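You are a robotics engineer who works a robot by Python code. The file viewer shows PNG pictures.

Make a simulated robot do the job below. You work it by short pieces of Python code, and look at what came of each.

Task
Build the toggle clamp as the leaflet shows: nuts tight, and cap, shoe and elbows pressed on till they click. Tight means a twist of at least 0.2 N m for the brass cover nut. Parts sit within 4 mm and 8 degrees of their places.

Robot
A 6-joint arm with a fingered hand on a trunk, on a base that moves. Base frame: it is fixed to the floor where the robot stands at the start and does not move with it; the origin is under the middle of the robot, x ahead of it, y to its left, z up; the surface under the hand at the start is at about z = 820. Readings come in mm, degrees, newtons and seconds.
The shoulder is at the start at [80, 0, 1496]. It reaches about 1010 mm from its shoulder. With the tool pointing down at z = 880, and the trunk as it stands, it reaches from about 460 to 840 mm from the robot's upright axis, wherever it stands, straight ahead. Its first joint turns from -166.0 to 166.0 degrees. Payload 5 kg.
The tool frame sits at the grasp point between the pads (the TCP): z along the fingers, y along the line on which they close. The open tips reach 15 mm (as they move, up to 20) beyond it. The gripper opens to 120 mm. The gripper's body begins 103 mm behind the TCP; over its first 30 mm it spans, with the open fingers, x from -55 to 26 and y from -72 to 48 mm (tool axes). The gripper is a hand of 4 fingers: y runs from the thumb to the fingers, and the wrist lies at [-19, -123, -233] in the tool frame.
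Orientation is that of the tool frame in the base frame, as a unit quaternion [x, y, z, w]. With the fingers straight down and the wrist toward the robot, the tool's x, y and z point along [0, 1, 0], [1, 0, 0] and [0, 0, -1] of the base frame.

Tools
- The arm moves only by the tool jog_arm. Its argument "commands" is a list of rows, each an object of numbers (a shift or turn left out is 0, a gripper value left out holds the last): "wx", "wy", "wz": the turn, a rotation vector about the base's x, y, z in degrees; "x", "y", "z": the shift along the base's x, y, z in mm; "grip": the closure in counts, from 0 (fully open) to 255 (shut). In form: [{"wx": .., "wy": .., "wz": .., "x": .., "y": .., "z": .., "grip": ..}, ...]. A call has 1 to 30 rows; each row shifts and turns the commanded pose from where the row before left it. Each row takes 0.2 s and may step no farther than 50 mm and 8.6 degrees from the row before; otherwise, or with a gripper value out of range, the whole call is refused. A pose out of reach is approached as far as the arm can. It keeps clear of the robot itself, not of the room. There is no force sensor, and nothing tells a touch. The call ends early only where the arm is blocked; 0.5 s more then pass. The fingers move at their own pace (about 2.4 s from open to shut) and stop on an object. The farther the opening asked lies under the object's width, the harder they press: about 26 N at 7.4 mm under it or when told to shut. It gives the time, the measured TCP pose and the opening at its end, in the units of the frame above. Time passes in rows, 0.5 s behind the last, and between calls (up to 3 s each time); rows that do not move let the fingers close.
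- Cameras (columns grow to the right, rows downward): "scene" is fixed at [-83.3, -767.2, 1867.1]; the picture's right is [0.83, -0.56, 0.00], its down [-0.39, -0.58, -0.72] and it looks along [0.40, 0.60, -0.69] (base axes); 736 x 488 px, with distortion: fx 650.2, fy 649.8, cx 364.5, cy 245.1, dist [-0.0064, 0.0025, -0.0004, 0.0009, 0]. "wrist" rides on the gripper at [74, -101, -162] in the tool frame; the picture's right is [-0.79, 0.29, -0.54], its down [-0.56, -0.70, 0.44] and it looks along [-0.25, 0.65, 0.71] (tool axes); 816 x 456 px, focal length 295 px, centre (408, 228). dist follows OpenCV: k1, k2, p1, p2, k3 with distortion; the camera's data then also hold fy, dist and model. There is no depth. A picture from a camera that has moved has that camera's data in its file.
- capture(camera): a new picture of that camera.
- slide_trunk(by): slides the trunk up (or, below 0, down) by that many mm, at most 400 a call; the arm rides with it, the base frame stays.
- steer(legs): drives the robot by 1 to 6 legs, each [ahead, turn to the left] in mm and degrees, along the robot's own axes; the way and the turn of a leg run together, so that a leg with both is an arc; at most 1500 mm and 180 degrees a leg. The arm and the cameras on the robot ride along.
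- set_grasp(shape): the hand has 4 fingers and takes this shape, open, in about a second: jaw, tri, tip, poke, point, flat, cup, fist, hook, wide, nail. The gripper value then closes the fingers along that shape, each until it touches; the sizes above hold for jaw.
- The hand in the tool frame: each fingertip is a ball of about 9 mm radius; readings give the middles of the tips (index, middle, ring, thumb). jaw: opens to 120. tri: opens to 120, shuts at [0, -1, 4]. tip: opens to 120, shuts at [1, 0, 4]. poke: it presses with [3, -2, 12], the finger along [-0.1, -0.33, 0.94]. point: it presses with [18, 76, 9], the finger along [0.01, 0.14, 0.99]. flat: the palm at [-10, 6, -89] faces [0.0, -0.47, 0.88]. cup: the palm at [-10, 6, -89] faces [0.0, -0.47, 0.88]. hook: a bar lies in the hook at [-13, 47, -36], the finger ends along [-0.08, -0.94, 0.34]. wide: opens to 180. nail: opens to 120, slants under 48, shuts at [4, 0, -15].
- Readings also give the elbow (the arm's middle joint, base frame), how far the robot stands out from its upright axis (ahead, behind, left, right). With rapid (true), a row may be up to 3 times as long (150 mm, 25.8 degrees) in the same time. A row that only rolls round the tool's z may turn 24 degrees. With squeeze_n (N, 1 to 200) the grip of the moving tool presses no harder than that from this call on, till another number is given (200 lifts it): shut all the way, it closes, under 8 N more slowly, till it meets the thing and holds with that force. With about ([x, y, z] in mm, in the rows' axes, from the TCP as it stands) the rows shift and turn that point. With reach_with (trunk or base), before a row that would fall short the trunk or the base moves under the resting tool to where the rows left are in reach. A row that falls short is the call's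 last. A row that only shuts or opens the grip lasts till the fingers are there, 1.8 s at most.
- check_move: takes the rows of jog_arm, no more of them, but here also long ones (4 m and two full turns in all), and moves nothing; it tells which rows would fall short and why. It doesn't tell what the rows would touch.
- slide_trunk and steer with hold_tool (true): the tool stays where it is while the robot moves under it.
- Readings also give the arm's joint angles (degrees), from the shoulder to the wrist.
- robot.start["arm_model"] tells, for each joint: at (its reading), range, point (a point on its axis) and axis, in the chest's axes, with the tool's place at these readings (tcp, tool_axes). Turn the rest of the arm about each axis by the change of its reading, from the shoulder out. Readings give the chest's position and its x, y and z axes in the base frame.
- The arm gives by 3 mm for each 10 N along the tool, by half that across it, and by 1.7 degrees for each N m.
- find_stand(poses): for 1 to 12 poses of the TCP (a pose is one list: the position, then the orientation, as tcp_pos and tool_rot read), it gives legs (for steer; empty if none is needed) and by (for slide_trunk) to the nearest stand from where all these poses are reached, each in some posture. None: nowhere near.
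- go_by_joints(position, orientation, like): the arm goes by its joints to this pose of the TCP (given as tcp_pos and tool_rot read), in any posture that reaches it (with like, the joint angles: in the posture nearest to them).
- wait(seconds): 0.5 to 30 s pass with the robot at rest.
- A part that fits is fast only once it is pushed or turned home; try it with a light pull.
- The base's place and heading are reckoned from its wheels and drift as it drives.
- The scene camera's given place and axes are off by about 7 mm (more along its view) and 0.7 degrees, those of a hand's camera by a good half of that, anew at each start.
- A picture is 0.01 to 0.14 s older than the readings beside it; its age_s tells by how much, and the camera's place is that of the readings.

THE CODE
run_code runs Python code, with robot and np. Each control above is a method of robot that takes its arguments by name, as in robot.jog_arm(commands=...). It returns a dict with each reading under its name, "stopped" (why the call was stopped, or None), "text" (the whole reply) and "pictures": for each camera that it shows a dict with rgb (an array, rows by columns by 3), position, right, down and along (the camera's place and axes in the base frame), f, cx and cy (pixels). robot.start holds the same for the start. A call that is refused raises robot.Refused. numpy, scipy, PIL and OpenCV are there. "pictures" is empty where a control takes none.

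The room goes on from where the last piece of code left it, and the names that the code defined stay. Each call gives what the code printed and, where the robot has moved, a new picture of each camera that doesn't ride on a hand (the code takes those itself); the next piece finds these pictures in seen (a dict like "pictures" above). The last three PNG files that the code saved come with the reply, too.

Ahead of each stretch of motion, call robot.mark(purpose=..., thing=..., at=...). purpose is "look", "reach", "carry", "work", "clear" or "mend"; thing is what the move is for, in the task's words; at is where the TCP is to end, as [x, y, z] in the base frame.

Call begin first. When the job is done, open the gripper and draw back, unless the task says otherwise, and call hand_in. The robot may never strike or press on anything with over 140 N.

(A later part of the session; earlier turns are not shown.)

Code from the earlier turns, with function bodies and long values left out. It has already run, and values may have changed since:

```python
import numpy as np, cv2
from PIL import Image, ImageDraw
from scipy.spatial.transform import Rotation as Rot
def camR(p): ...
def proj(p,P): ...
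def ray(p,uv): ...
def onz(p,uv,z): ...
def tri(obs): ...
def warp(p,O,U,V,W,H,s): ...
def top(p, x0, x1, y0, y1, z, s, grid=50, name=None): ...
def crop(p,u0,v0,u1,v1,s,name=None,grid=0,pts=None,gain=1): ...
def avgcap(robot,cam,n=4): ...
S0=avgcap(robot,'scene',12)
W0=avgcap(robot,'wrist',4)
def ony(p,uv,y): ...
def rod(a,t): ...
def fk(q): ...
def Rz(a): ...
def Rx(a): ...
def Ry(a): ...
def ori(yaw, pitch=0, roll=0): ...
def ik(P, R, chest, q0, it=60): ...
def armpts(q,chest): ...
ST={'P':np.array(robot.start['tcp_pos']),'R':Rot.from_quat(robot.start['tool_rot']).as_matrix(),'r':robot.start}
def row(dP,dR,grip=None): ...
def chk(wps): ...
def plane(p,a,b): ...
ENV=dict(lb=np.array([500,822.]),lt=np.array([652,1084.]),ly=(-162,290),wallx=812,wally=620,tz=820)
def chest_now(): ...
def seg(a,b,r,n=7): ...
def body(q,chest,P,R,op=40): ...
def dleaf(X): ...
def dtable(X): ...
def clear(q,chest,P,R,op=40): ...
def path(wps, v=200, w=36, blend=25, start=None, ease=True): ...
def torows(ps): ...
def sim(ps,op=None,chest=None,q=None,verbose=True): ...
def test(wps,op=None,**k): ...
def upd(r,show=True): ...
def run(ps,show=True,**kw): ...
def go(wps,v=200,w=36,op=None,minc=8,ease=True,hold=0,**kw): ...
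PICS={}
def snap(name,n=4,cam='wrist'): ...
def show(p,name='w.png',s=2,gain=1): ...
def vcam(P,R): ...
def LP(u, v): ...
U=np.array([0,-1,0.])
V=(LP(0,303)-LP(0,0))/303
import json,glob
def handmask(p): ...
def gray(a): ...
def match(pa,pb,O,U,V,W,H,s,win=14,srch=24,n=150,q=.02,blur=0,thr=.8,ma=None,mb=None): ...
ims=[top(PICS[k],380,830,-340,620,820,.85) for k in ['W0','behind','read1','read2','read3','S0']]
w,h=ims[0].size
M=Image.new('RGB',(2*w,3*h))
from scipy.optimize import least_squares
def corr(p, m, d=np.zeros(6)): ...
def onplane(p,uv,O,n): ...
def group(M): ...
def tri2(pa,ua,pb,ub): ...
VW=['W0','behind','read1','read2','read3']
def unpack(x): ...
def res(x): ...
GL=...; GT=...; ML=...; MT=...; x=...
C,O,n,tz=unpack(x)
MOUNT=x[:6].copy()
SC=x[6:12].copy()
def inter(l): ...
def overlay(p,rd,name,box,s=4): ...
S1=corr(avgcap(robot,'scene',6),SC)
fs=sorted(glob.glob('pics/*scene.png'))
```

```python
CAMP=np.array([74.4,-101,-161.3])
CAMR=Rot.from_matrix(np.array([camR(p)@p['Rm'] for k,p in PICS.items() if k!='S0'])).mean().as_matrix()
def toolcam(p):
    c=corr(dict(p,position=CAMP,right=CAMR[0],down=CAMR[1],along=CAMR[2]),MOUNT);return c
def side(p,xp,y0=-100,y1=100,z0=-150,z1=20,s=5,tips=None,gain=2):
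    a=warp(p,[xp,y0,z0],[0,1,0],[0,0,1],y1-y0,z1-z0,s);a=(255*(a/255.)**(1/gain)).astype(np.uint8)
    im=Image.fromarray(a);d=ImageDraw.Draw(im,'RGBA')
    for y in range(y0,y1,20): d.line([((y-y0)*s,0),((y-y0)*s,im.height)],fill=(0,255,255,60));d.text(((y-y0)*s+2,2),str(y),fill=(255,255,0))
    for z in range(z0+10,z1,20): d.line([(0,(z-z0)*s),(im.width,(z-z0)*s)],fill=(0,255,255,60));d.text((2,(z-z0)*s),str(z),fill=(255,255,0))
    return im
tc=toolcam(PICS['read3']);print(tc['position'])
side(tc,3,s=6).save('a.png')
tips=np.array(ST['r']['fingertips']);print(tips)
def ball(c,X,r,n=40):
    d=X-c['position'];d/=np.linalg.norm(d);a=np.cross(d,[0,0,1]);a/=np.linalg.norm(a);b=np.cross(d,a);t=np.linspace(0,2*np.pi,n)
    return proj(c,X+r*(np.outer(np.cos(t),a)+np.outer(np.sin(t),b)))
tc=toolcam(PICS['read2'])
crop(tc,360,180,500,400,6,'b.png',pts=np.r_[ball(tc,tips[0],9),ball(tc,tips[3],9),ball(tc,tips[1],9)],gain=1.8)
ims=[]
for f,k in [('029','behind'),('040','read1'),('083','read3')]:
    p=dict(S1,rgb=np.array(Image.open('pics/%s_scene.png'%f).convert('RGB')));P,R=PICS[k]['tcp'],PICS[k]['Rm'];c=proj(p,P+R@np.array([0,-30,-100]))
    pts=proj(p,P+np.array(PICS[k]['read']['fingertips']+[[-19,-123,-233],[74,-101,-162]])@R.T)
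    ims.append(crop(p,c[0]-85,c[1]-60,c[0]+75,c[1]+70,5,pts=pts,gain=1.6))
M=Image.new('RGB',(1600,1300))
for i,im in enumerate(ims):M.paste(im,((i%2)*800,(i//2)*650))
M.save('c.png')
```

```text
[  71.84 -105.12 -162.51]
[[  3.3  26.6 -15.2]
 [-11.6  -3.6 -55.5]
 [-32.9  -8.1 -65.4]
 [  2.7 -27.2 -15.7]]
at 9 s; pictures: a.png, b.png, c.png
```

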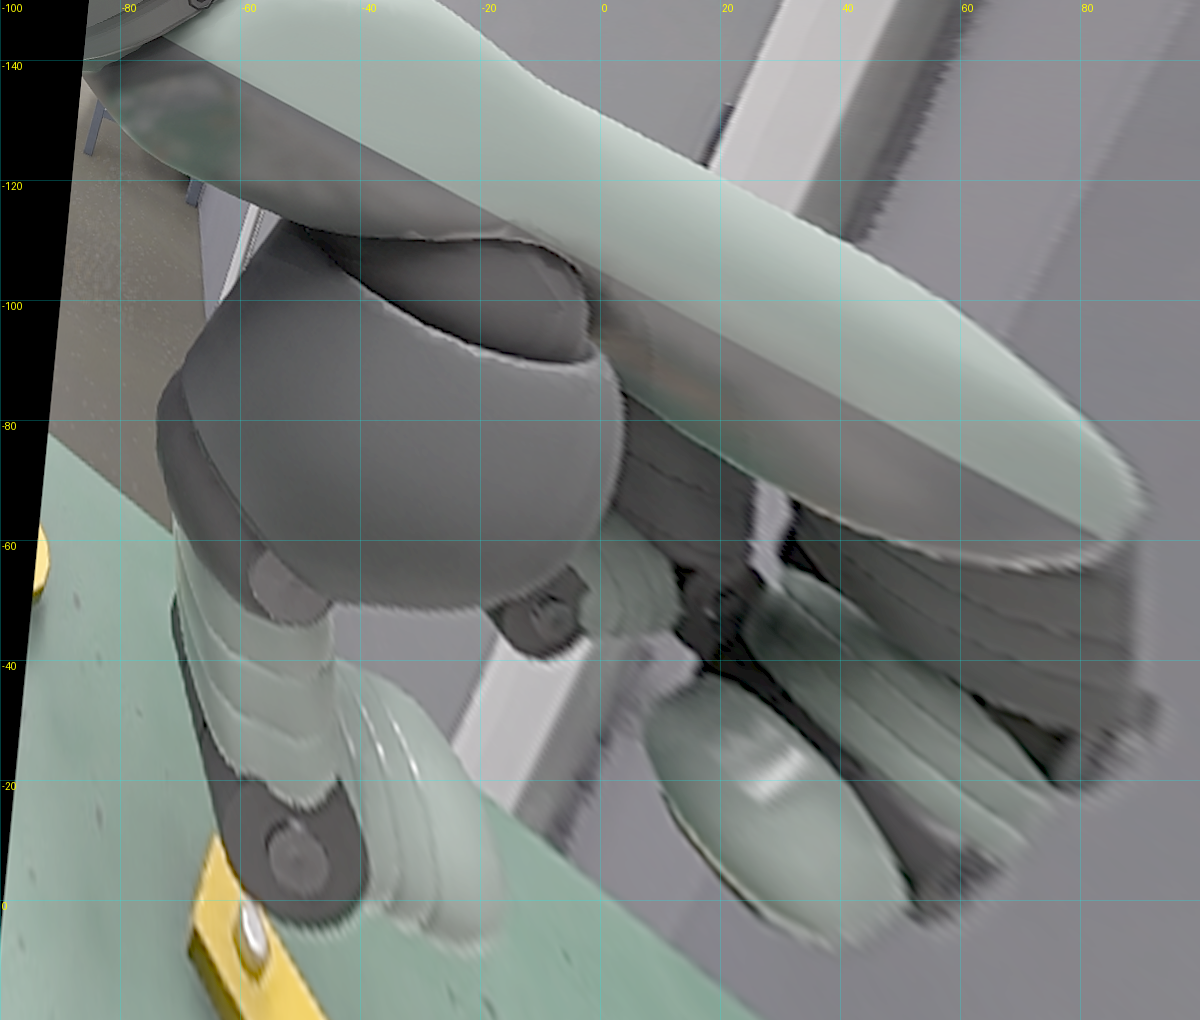

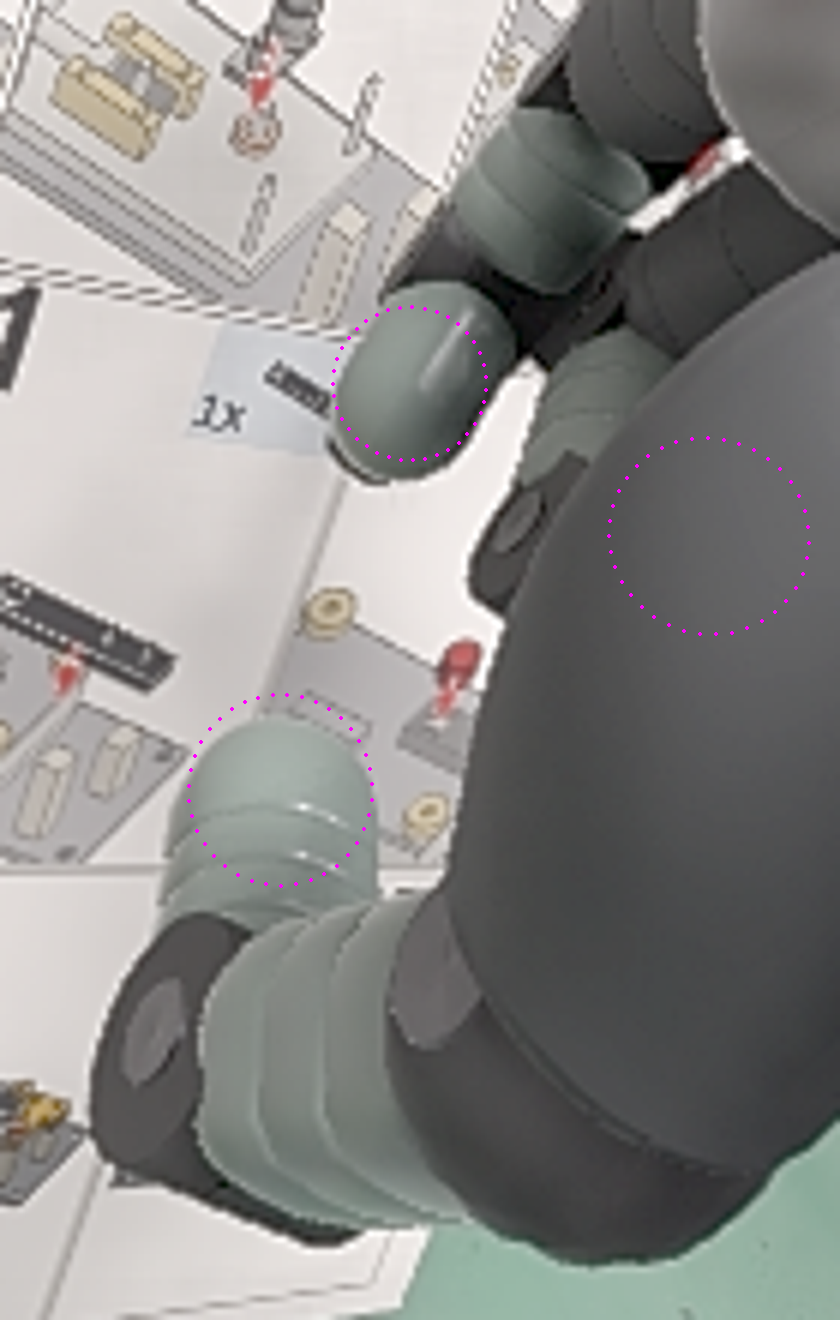

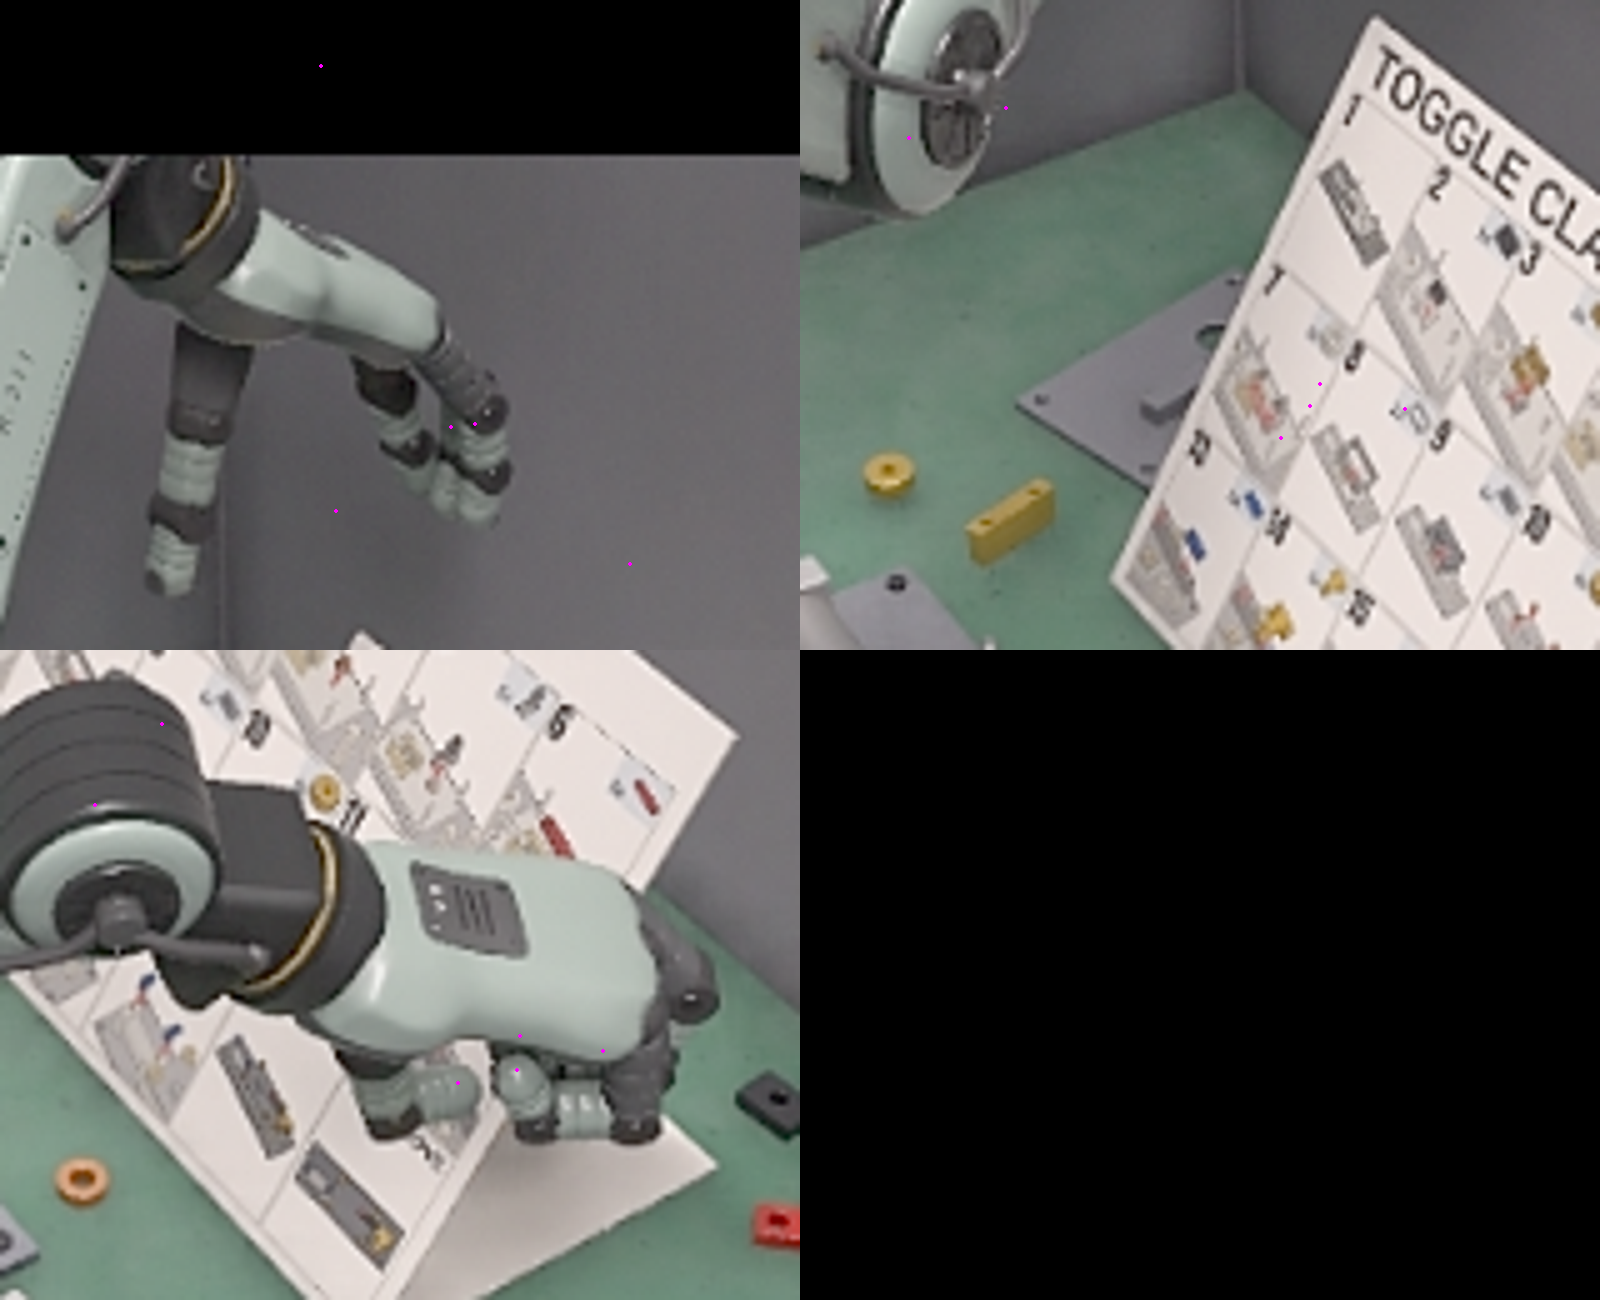

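```python
def intool(p,P,R):
    return dict(p,position=R.T@(p['position']-P),right=R.T@p['right'],down=R.T@p['down'],along=R.T@p['along'])
st=intool(S1,ST['Pm'],ST['Rm'])
side(st,-45,s=5,gain=1.6).save('a.png')
fs=['051','072']
p=dict(S1,rgb=np.array(Image.open('pics/051_scene.png').convert('RGB')))
for f in sorted(glob.glob('pics/*scene.png'))[14:22]:
    a=np.array(Image.open(f).convert('RGB')).astype(float);print(f,np.abs(a-S0['rgb']).mean(),np.abs(a-S1['rgb']).mean())
st0=intool(C['S0'],W0['tcp'],W0['Rm']);side(st0,-40,s=5,gain=1.6).save('b.png')
side(st,8,s=5,gain=1.6).save('c.png')
```

```text
pics/015_scene.png 0.5369529950700879 10.83676162687099
pics/029_scene.png 0.5895198532905679 10.835092027500593
pics/032_scene.png 0.5915179897244001 10.836238194939416
pics/040_scene.png 4.094398721489665 10.708329621050131
pics/051_scene.png 7.941103698918983 9.307126470064148
pics/072_scene.png 10.819512502969827 0.6185396991565693
pics/077_scene.png 10.819830831254455 0.619327631266334
pics/078_scene.png 10.819243362437634 0.5098254855666429
at 9 s; pictures: a.png, b.png, c.png
```

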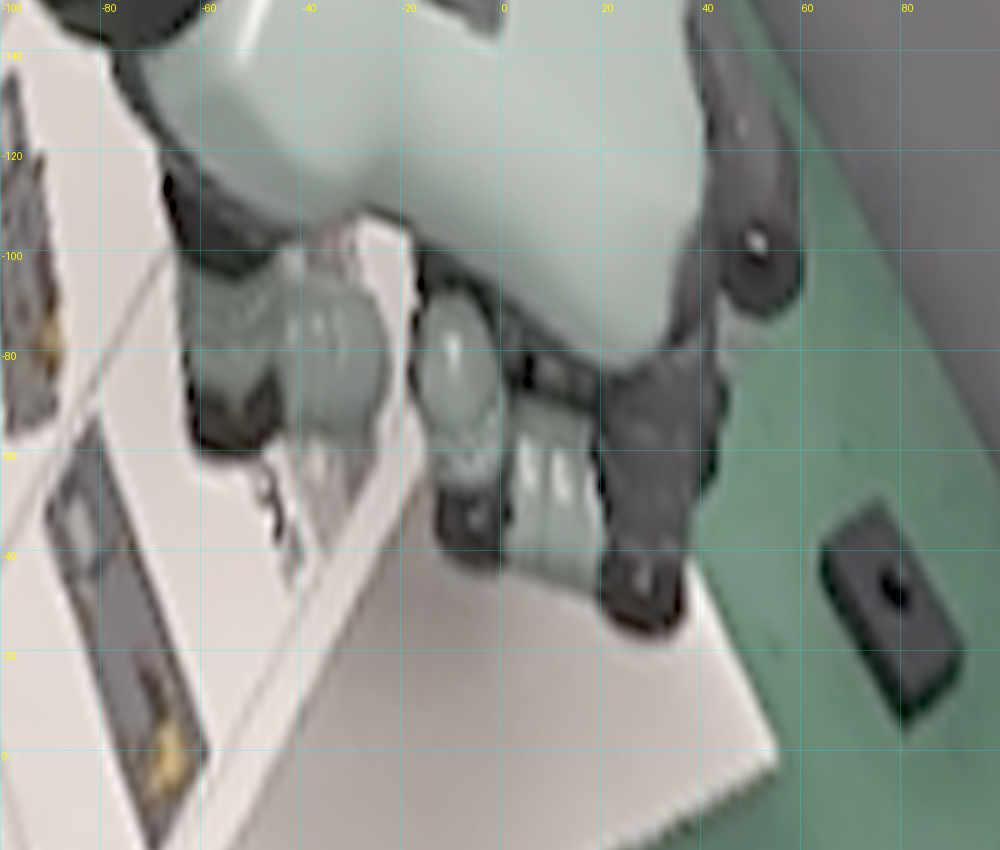

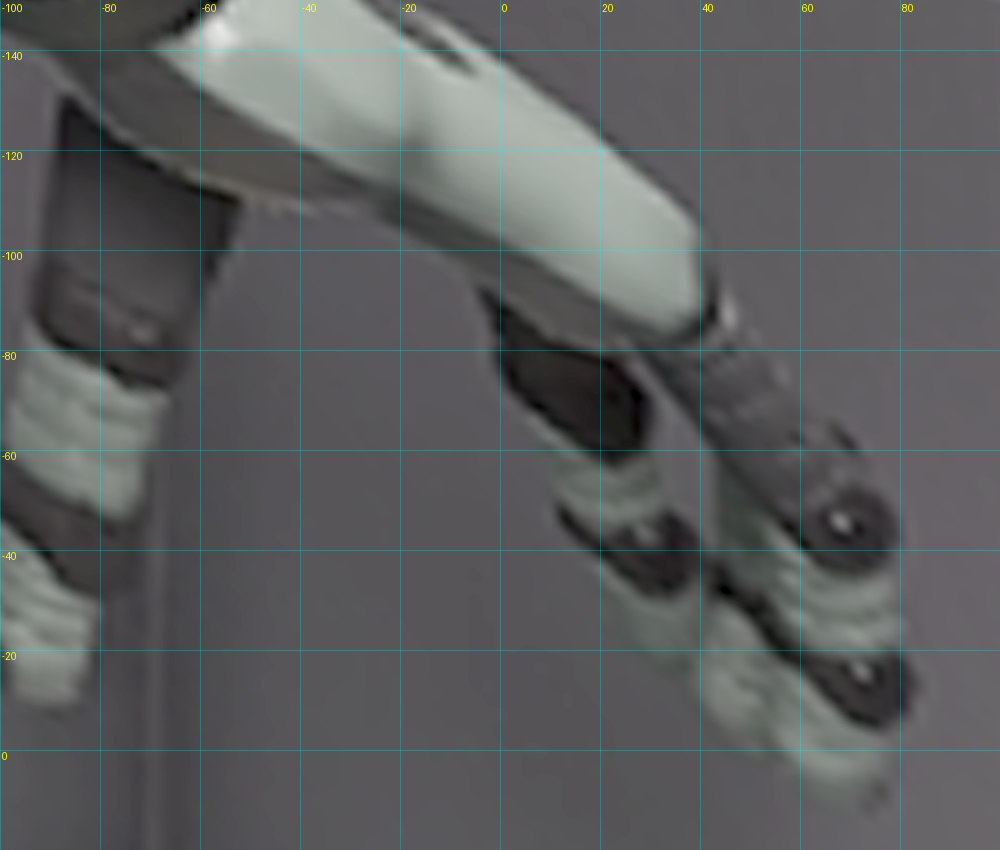

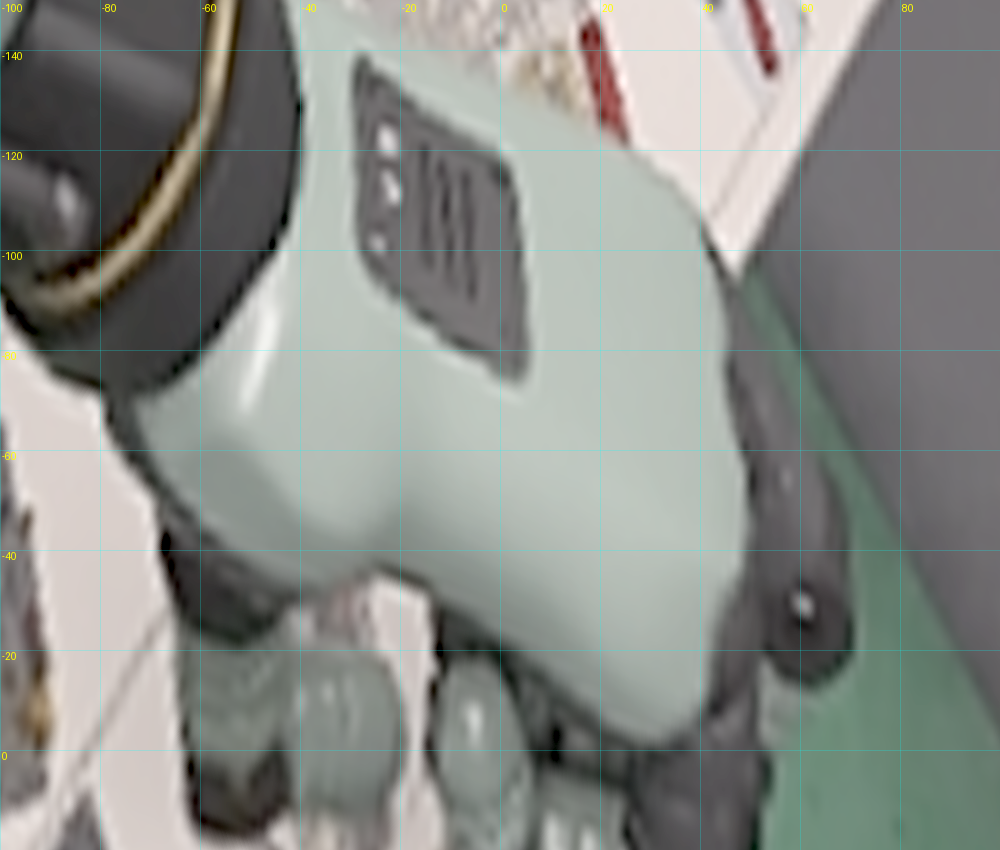

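```python
ENV.update(lb=np.array([493.5,822.]),lt=np.array([643.5,1083.]),ly=(-150.5,270),wallx=779,wally=607,tz=821)
ch=chest_now()
for az in (-40,-20,0,20,35,50):
  for z in (850,):
    lo,hi=100,450
    for it in range(7):
        r=(lo+hi)/2;R=ori(az);Wp=np.array([80+r*np.cos(np.radians(az)),r*np.sin(np.radians(az)),z+233]);P=Wp-R@np.array([-19,-123,-233])
        W2=np.array([80+450*np.cos(np.radians(az)),450*np.sin(np.radians(az)),z+233]);P2=W2-R@np.array([-19,-123,-233])
        t=chk([(P2,R),(P,R)])['text']
        if t.startswith('every'):hi=r
        else:lo=r
    q,e=ik(P,R,ch,np.array([-az,0,0,100,0,-60,0.]));print(az,z,'rmin',hi,q,armpts(q,ch)[3])
S0c=C['S0']
crop(S0c,240,195,350,315,13,'fix.png',grid=10,gain=1.2)
```

```text
-40 850 rmin 255.859375 [ 40.33 -17.55   0.   111.86   0.22 -57.31  -0.39] [  15.22   56.32 1096.05]
-20 850 rmin 264.0625 [ 20.31 -16.82   0.   111.31   0.21 -57.49  -0.37] [   4.92   28.79 1094.99]
0 850 rmin 255.859375 [  0.28 -17.64   0.   111.92   0.19 -57.29  -0.33] [  -5.82    1.18 1096.18]
20 850 rmin 264.0625 [-19.78 -16.89   0.   111.36   0.14 -57.47  -0.25] [   4.18  -26.75 1095.08]
35 850 rmin 258.59375 [-34.83 -17.69   0.   111.95   0.11 -57.28  -0.19] [   9.41  -48.82 1096.24]
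50 850 rmin 236.71875 [-49.88 -20.81   0.   114.19   0.08 -56.39  -0.14] [  10.77  -82.18 1101.56]
at 9 s; pictures: scene, fix.png
```

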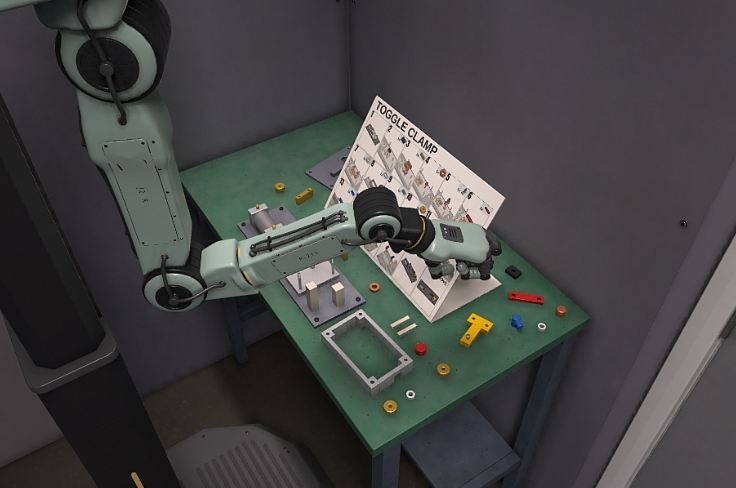

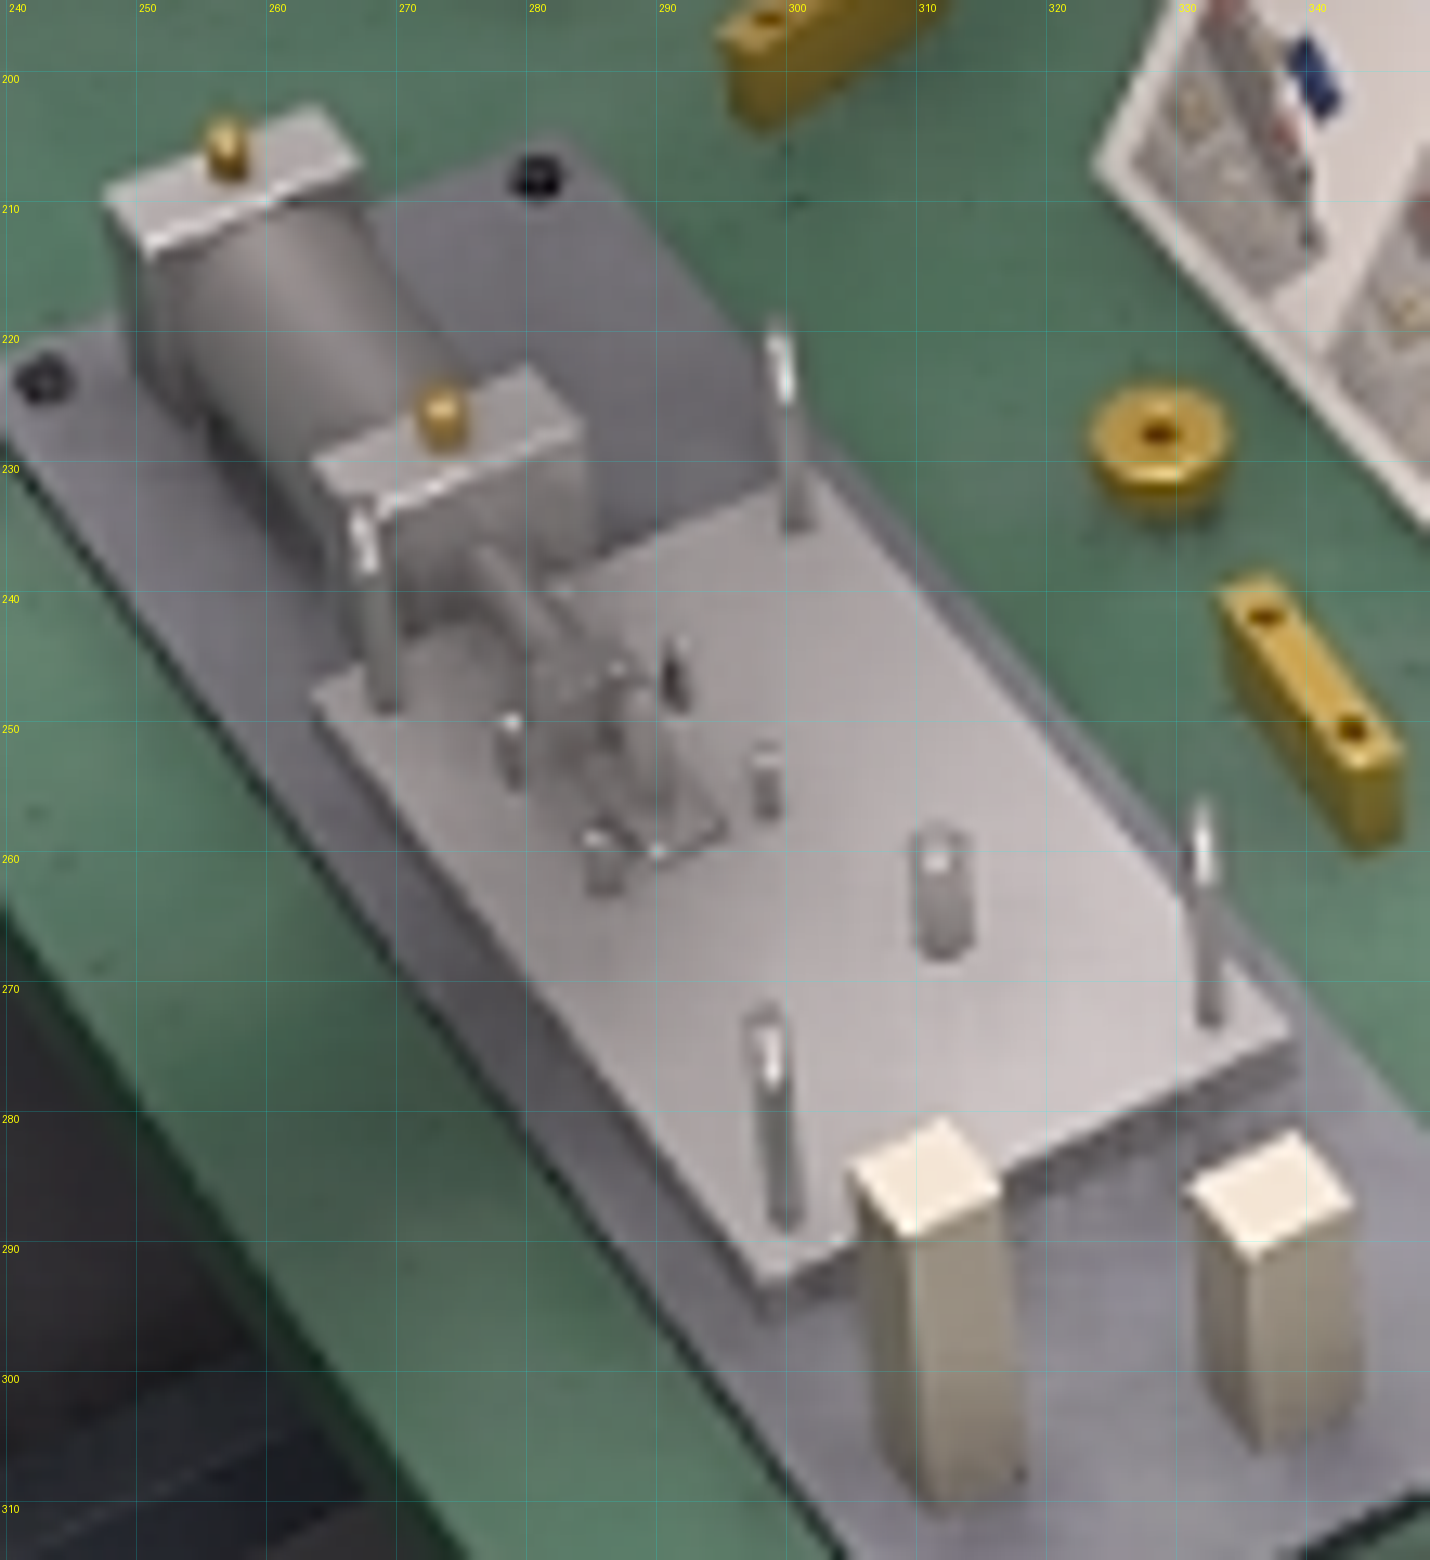

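```python
def vert(p,ub,ut,zb):
    B=onz(p,ub,zb);zs=np.arange(zb,zb+100,.25);e=[np.linalg.norm(proj(p,[B[0],B[1],z])-ut) for z in zs];return B,zs[np.argmin(e)]-zb
f=lambda X,Y:np.array([240+X/13-.5,195+Y/13-.5])
print('subplate',vert(S0c,f(768,1322),f(764,1280),826),vert(S0c,f(1295,1062),f(1292,1032),826))
for nme,b,t in [('stud nr',(785,1222),(768,1012)),('stud fr',(1212,1018),(1203,800)),('stud nl',(385,705),(360,503)),('stud fl',(797,525),(776,320)),('pivot',(943,942),(939,835)),('d nr',(604,885),(597,830)),('d fr',(768,812),(765,750)),('d nl',(515,780),(510,715)),('d fl',(680,702),(675,645)),('spin',(655,800),(643,700))]:
    print(nme,*vert(S0c,f(*b),f(*t),836))
print('postT',vert(S0c,f(935,1520),f(908,1240),826),'postS',vert(S0c,f(1268,1455),f(1255,1258),826))
print('guide',vert(S0c,f(1365,858),f(1358,775),821))
print('block',vert(S0c,f(600,560),f(585,432),836))
for u in [(764,1280),(1292,1032),(313,695),(806,472)]:print(onz(S0c,f(*u),836))
for u in [(1265,616),(1353,729)]:print(onz(S0c,f(*u),843))
crop(S0c,450,230,590,360,11,'fix.png',grid=10,gain=1.3)
crop(S0c,315,275,460,420,10,'b.png',grid=10,gain=1.3)
crop(PICS['behind'],315,255,440,325,12,'c.png',grid=10,gain=1.3)
```

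```text
subplate (array([304.9 ,  57.54, 826.  ]), np.float64(10.25)) (array([405.72,  58.35, 826.  ]), np.float64(7.25))
stud nr [314.07  66.6  836.  ] 49.5
stud fr [394.96  66.38 836.  ] 51.25
stud nl [315.99 208.08 836.  ] 47.5
stud fl [396.86 207.48 836.  ] 48.5
pivot [366.9  106.17 836.  ] 25.5
d nr [326.4  149.38 836.  ] 13.25
d fr [357.75 148.93 836.  ] 14.75
d nl [325.85 179.63 836.  ] 15.5
d fl [358.32 180.41 836.  ] 13.75
spin [343.27 162.13 836.  ] 24.0
postT (array([306.3 ,   6.87, 826.  ]), np.float64(66.5)) postS (array([356.95, -11.14, 826.  ]), np.float64(47.25))
guide (array([443.18,  95.79, 821.  ]), np.float64(20.25))
block (array([363.95, 219.01, 836.  ]), np.float64(30.5))
[305.1   57.66 836.  ]
[404.23  56.32 836.  ]
[306.86 217.17 836.  ]
[404.92 218.38 836.  ]
[449.09 135.99 843.  ]
[446.89 104.32 843.  ]
at 9 s; pictures: fix.png, b.png, c.png
```

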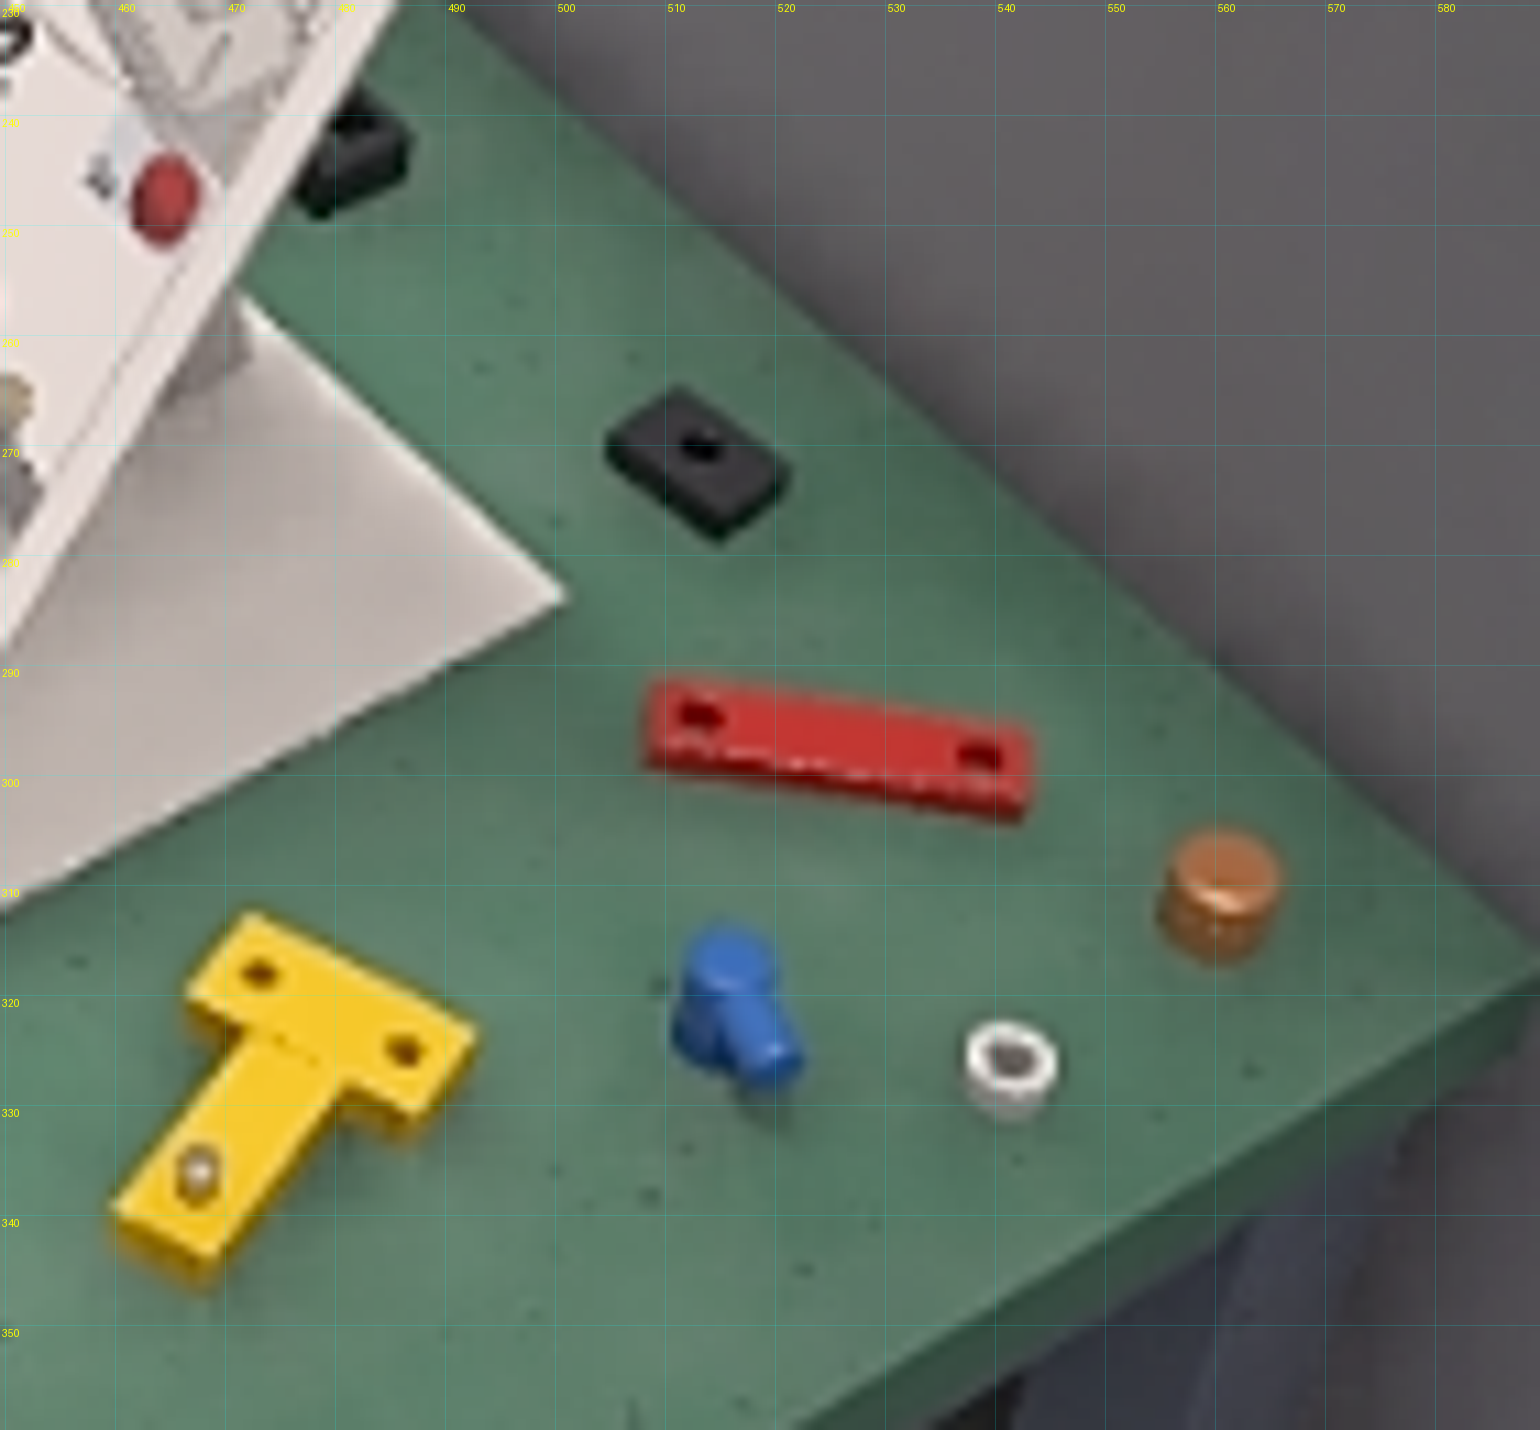

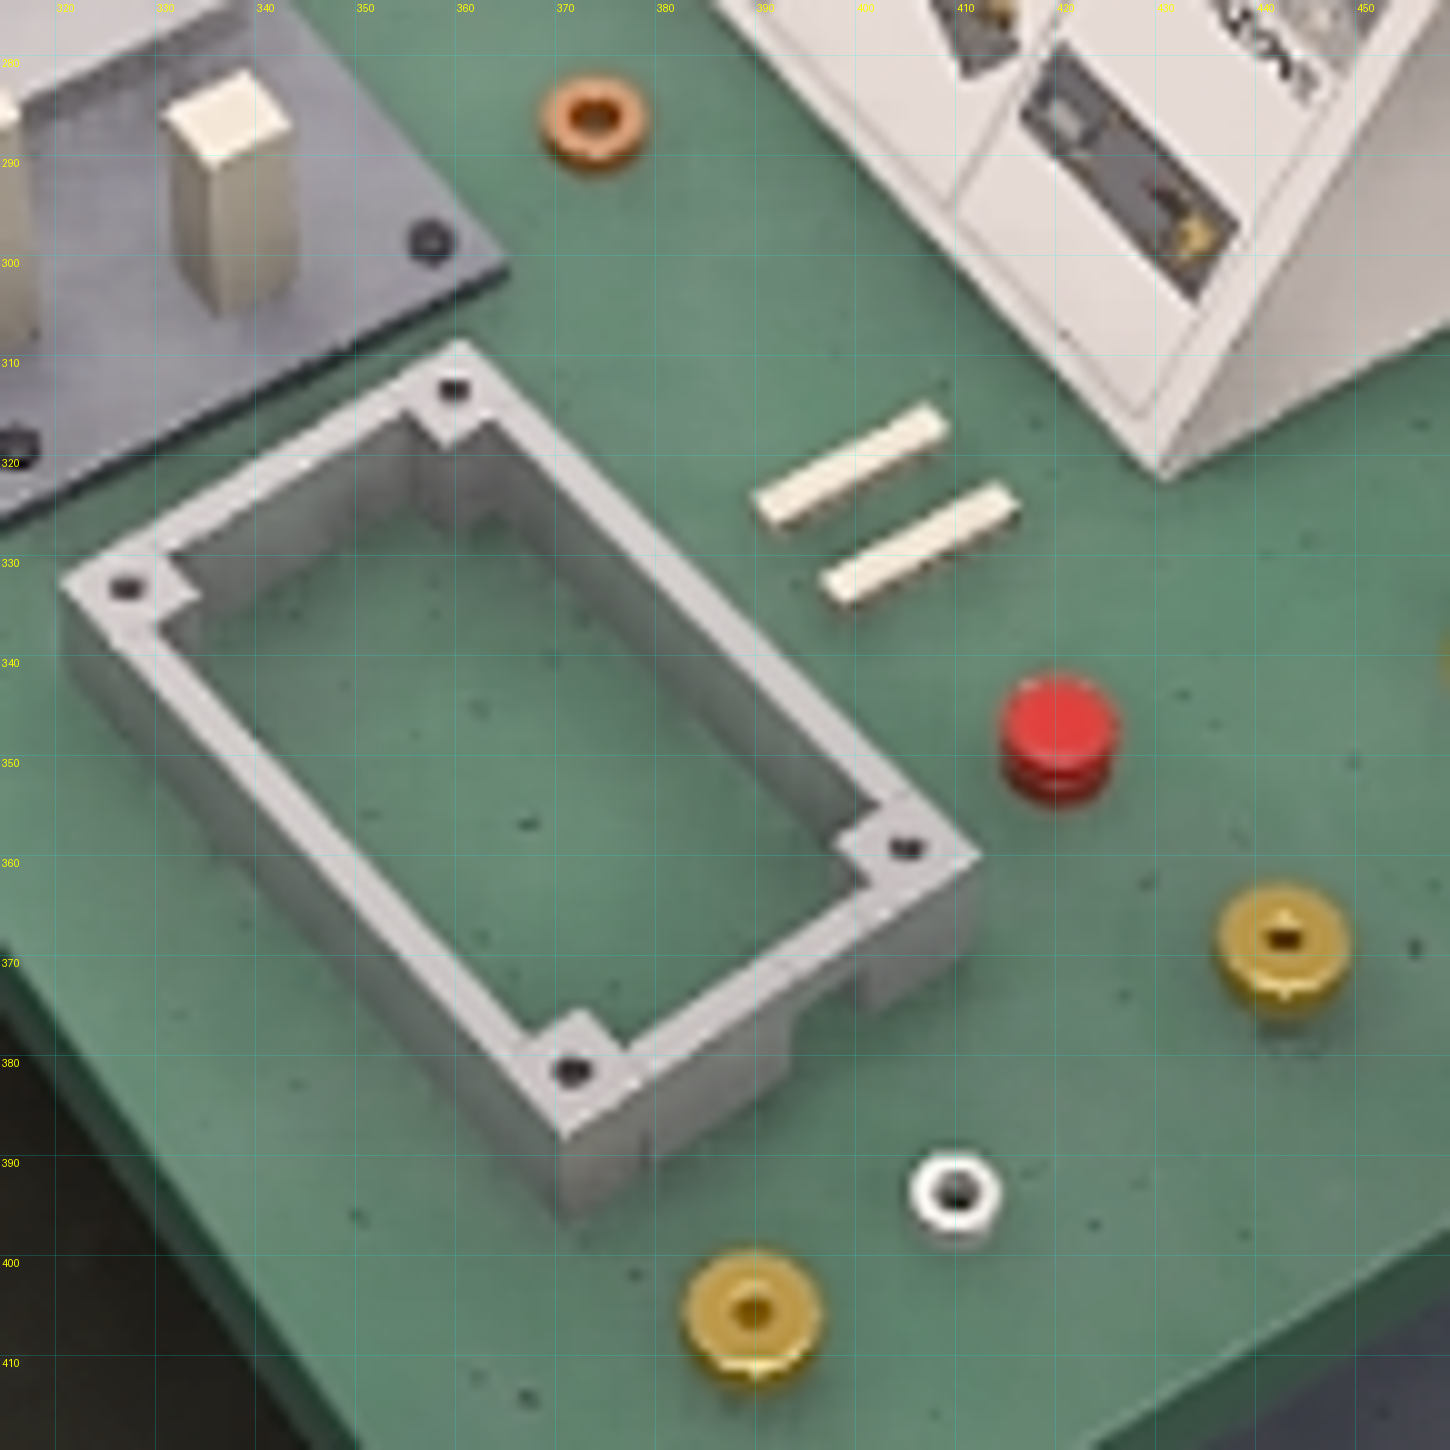

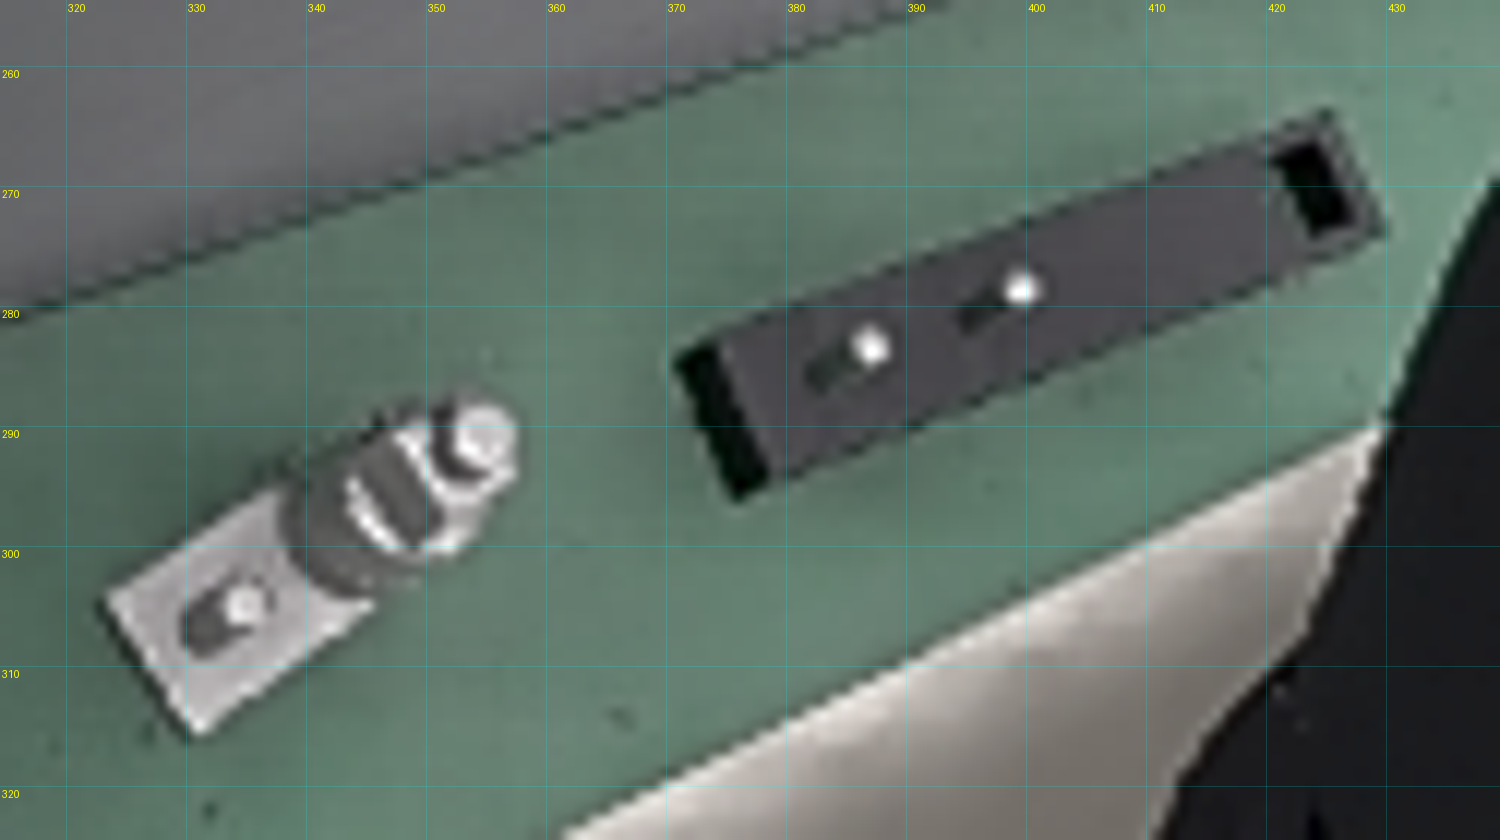

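```python
lib5=r'''
def gr(op): return float(np.clip(255*(1-op/120.),0,255))
def fingers(op,shape):
    h=op/2+9
    if shape=='nail':
        I=[(8,30,-85),(8,h*.45+48,-37),(5,h+22,-17),(3,h,-15)];Tb=[(10,-35,-100),(12,-h*.4-42,-62),(6,-h-20,-20),(3,-h,-15.5)]
    else:
        I=[(8,30,-85),(6,h*.55+37,-40),(3,h*.9+14,-12),(0,h,4)];Tb=[(10,-35,-100),(10,-h*.5-35,-58),(4,-h*.9-16,-16),(0,-h,3)]
    M=[(-14,32,-87),(-14,32,-33),(-13,2,-35),(-12,-4,-56)];Rg=[(-36,30,-85),(-36,28,-35),(-35,-3,-46),(-33,-8,-65)]
    out=[]
    for c,rs in((I,(11,10,9.5)),(Tb,(17,11,9.5)),(M,(11,10,9)),(Rg,(11,10,9))):
        c=np.array(c,float)
        for i in range(3): out+=seg(c[i],c[i+1],rs[i],5)
    return out
def body(q,chest,P,R,op=40,shape=None):
    a=armpts(q,chest);T=lambda v:P+R@np.array(v,float);shape=shape or ST.get('shape',ST['r']['shape'])
    ax=Rz(chest[3])@fk(q)[3][5]
    palm=[]
    for x_ in(-38,-14,8): palm+=seg(T([x_,-55,-138]),T([x_,28,-92]),19,5)
    return {'upper':seg(a[1],a[3],58),'fore':seg(a[4],a[5],41,16)+seg(a[3],a[4],52,3),
      'wrist':seg(a[5]-8*ax,a[5]+8*ax,42,2),
      'hand':seg(a[5],T([-19,-76,-170]),40,4)+palm,
      'cam':[(T([73,-103,-162]),12)],
      'fing':[(T(v),r) for v,r in fingers(op,shape)]}
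def clear(q,chest,P,R,op=40):
    B=body(q,chest,P,R,op);o={}
    off=ENV.get('toW',lambda X:X)
    B={k:[(off(X),r) for X,r in v] for k,v in B.items()}
    o['leaf']=min((dleaf(X)-r,k) for k in B for X,r in B[k])
    o['wall']=min((min(780.5+.012*X[1]-X[0],ENV['wally']-X[1])-r,k) for k in B for X,r in B[k])
    o['table']=min((dtable(X)-r,k) for k in B if k!='fing' for X,r in B[k])
    o['q2']=(q[1]+17+8,'col')
    return o
'''
open('lib5.py','w').write(lib5);exec(lib5)
ST['shape']='tip'
for u in [(700,446),(605,435),(680,386),(792,470),(722,520)]:print(onz(S0c,np.array([450+u[0]/11-.5,230+u[1]/11-.5]),827))
Rs=ori(2,0,18)
test([((590,-235,950),Ry(-6)@ori(-12,0,10),gr(50)),((680,-200,885),Rs,gr(50)),((708,-142,850),Rs),((711,-142,834),Rs)],op=50);
```

```text
[ 728.03 -138.22  827.  ]
[ 714.55 -125.53  827.  ]
[ 736.05 -123.86  827.  ]
[ 738.52 -153.12  827.  ]
[ 717.88 -155.32  827.  ]
sim rows 10 ikerr 0.0 {'leaf': (-9, 'cam', 8), 'wall': (1, 'fing', 9), 'table': (70, 'hand', 9), 'q2': (20, 'col', 0)} q [ 24.95  30.77   0.    45.84  37.55 -53.92 -37.39]
every row is in reach
at 9 s; pictures: scene
```

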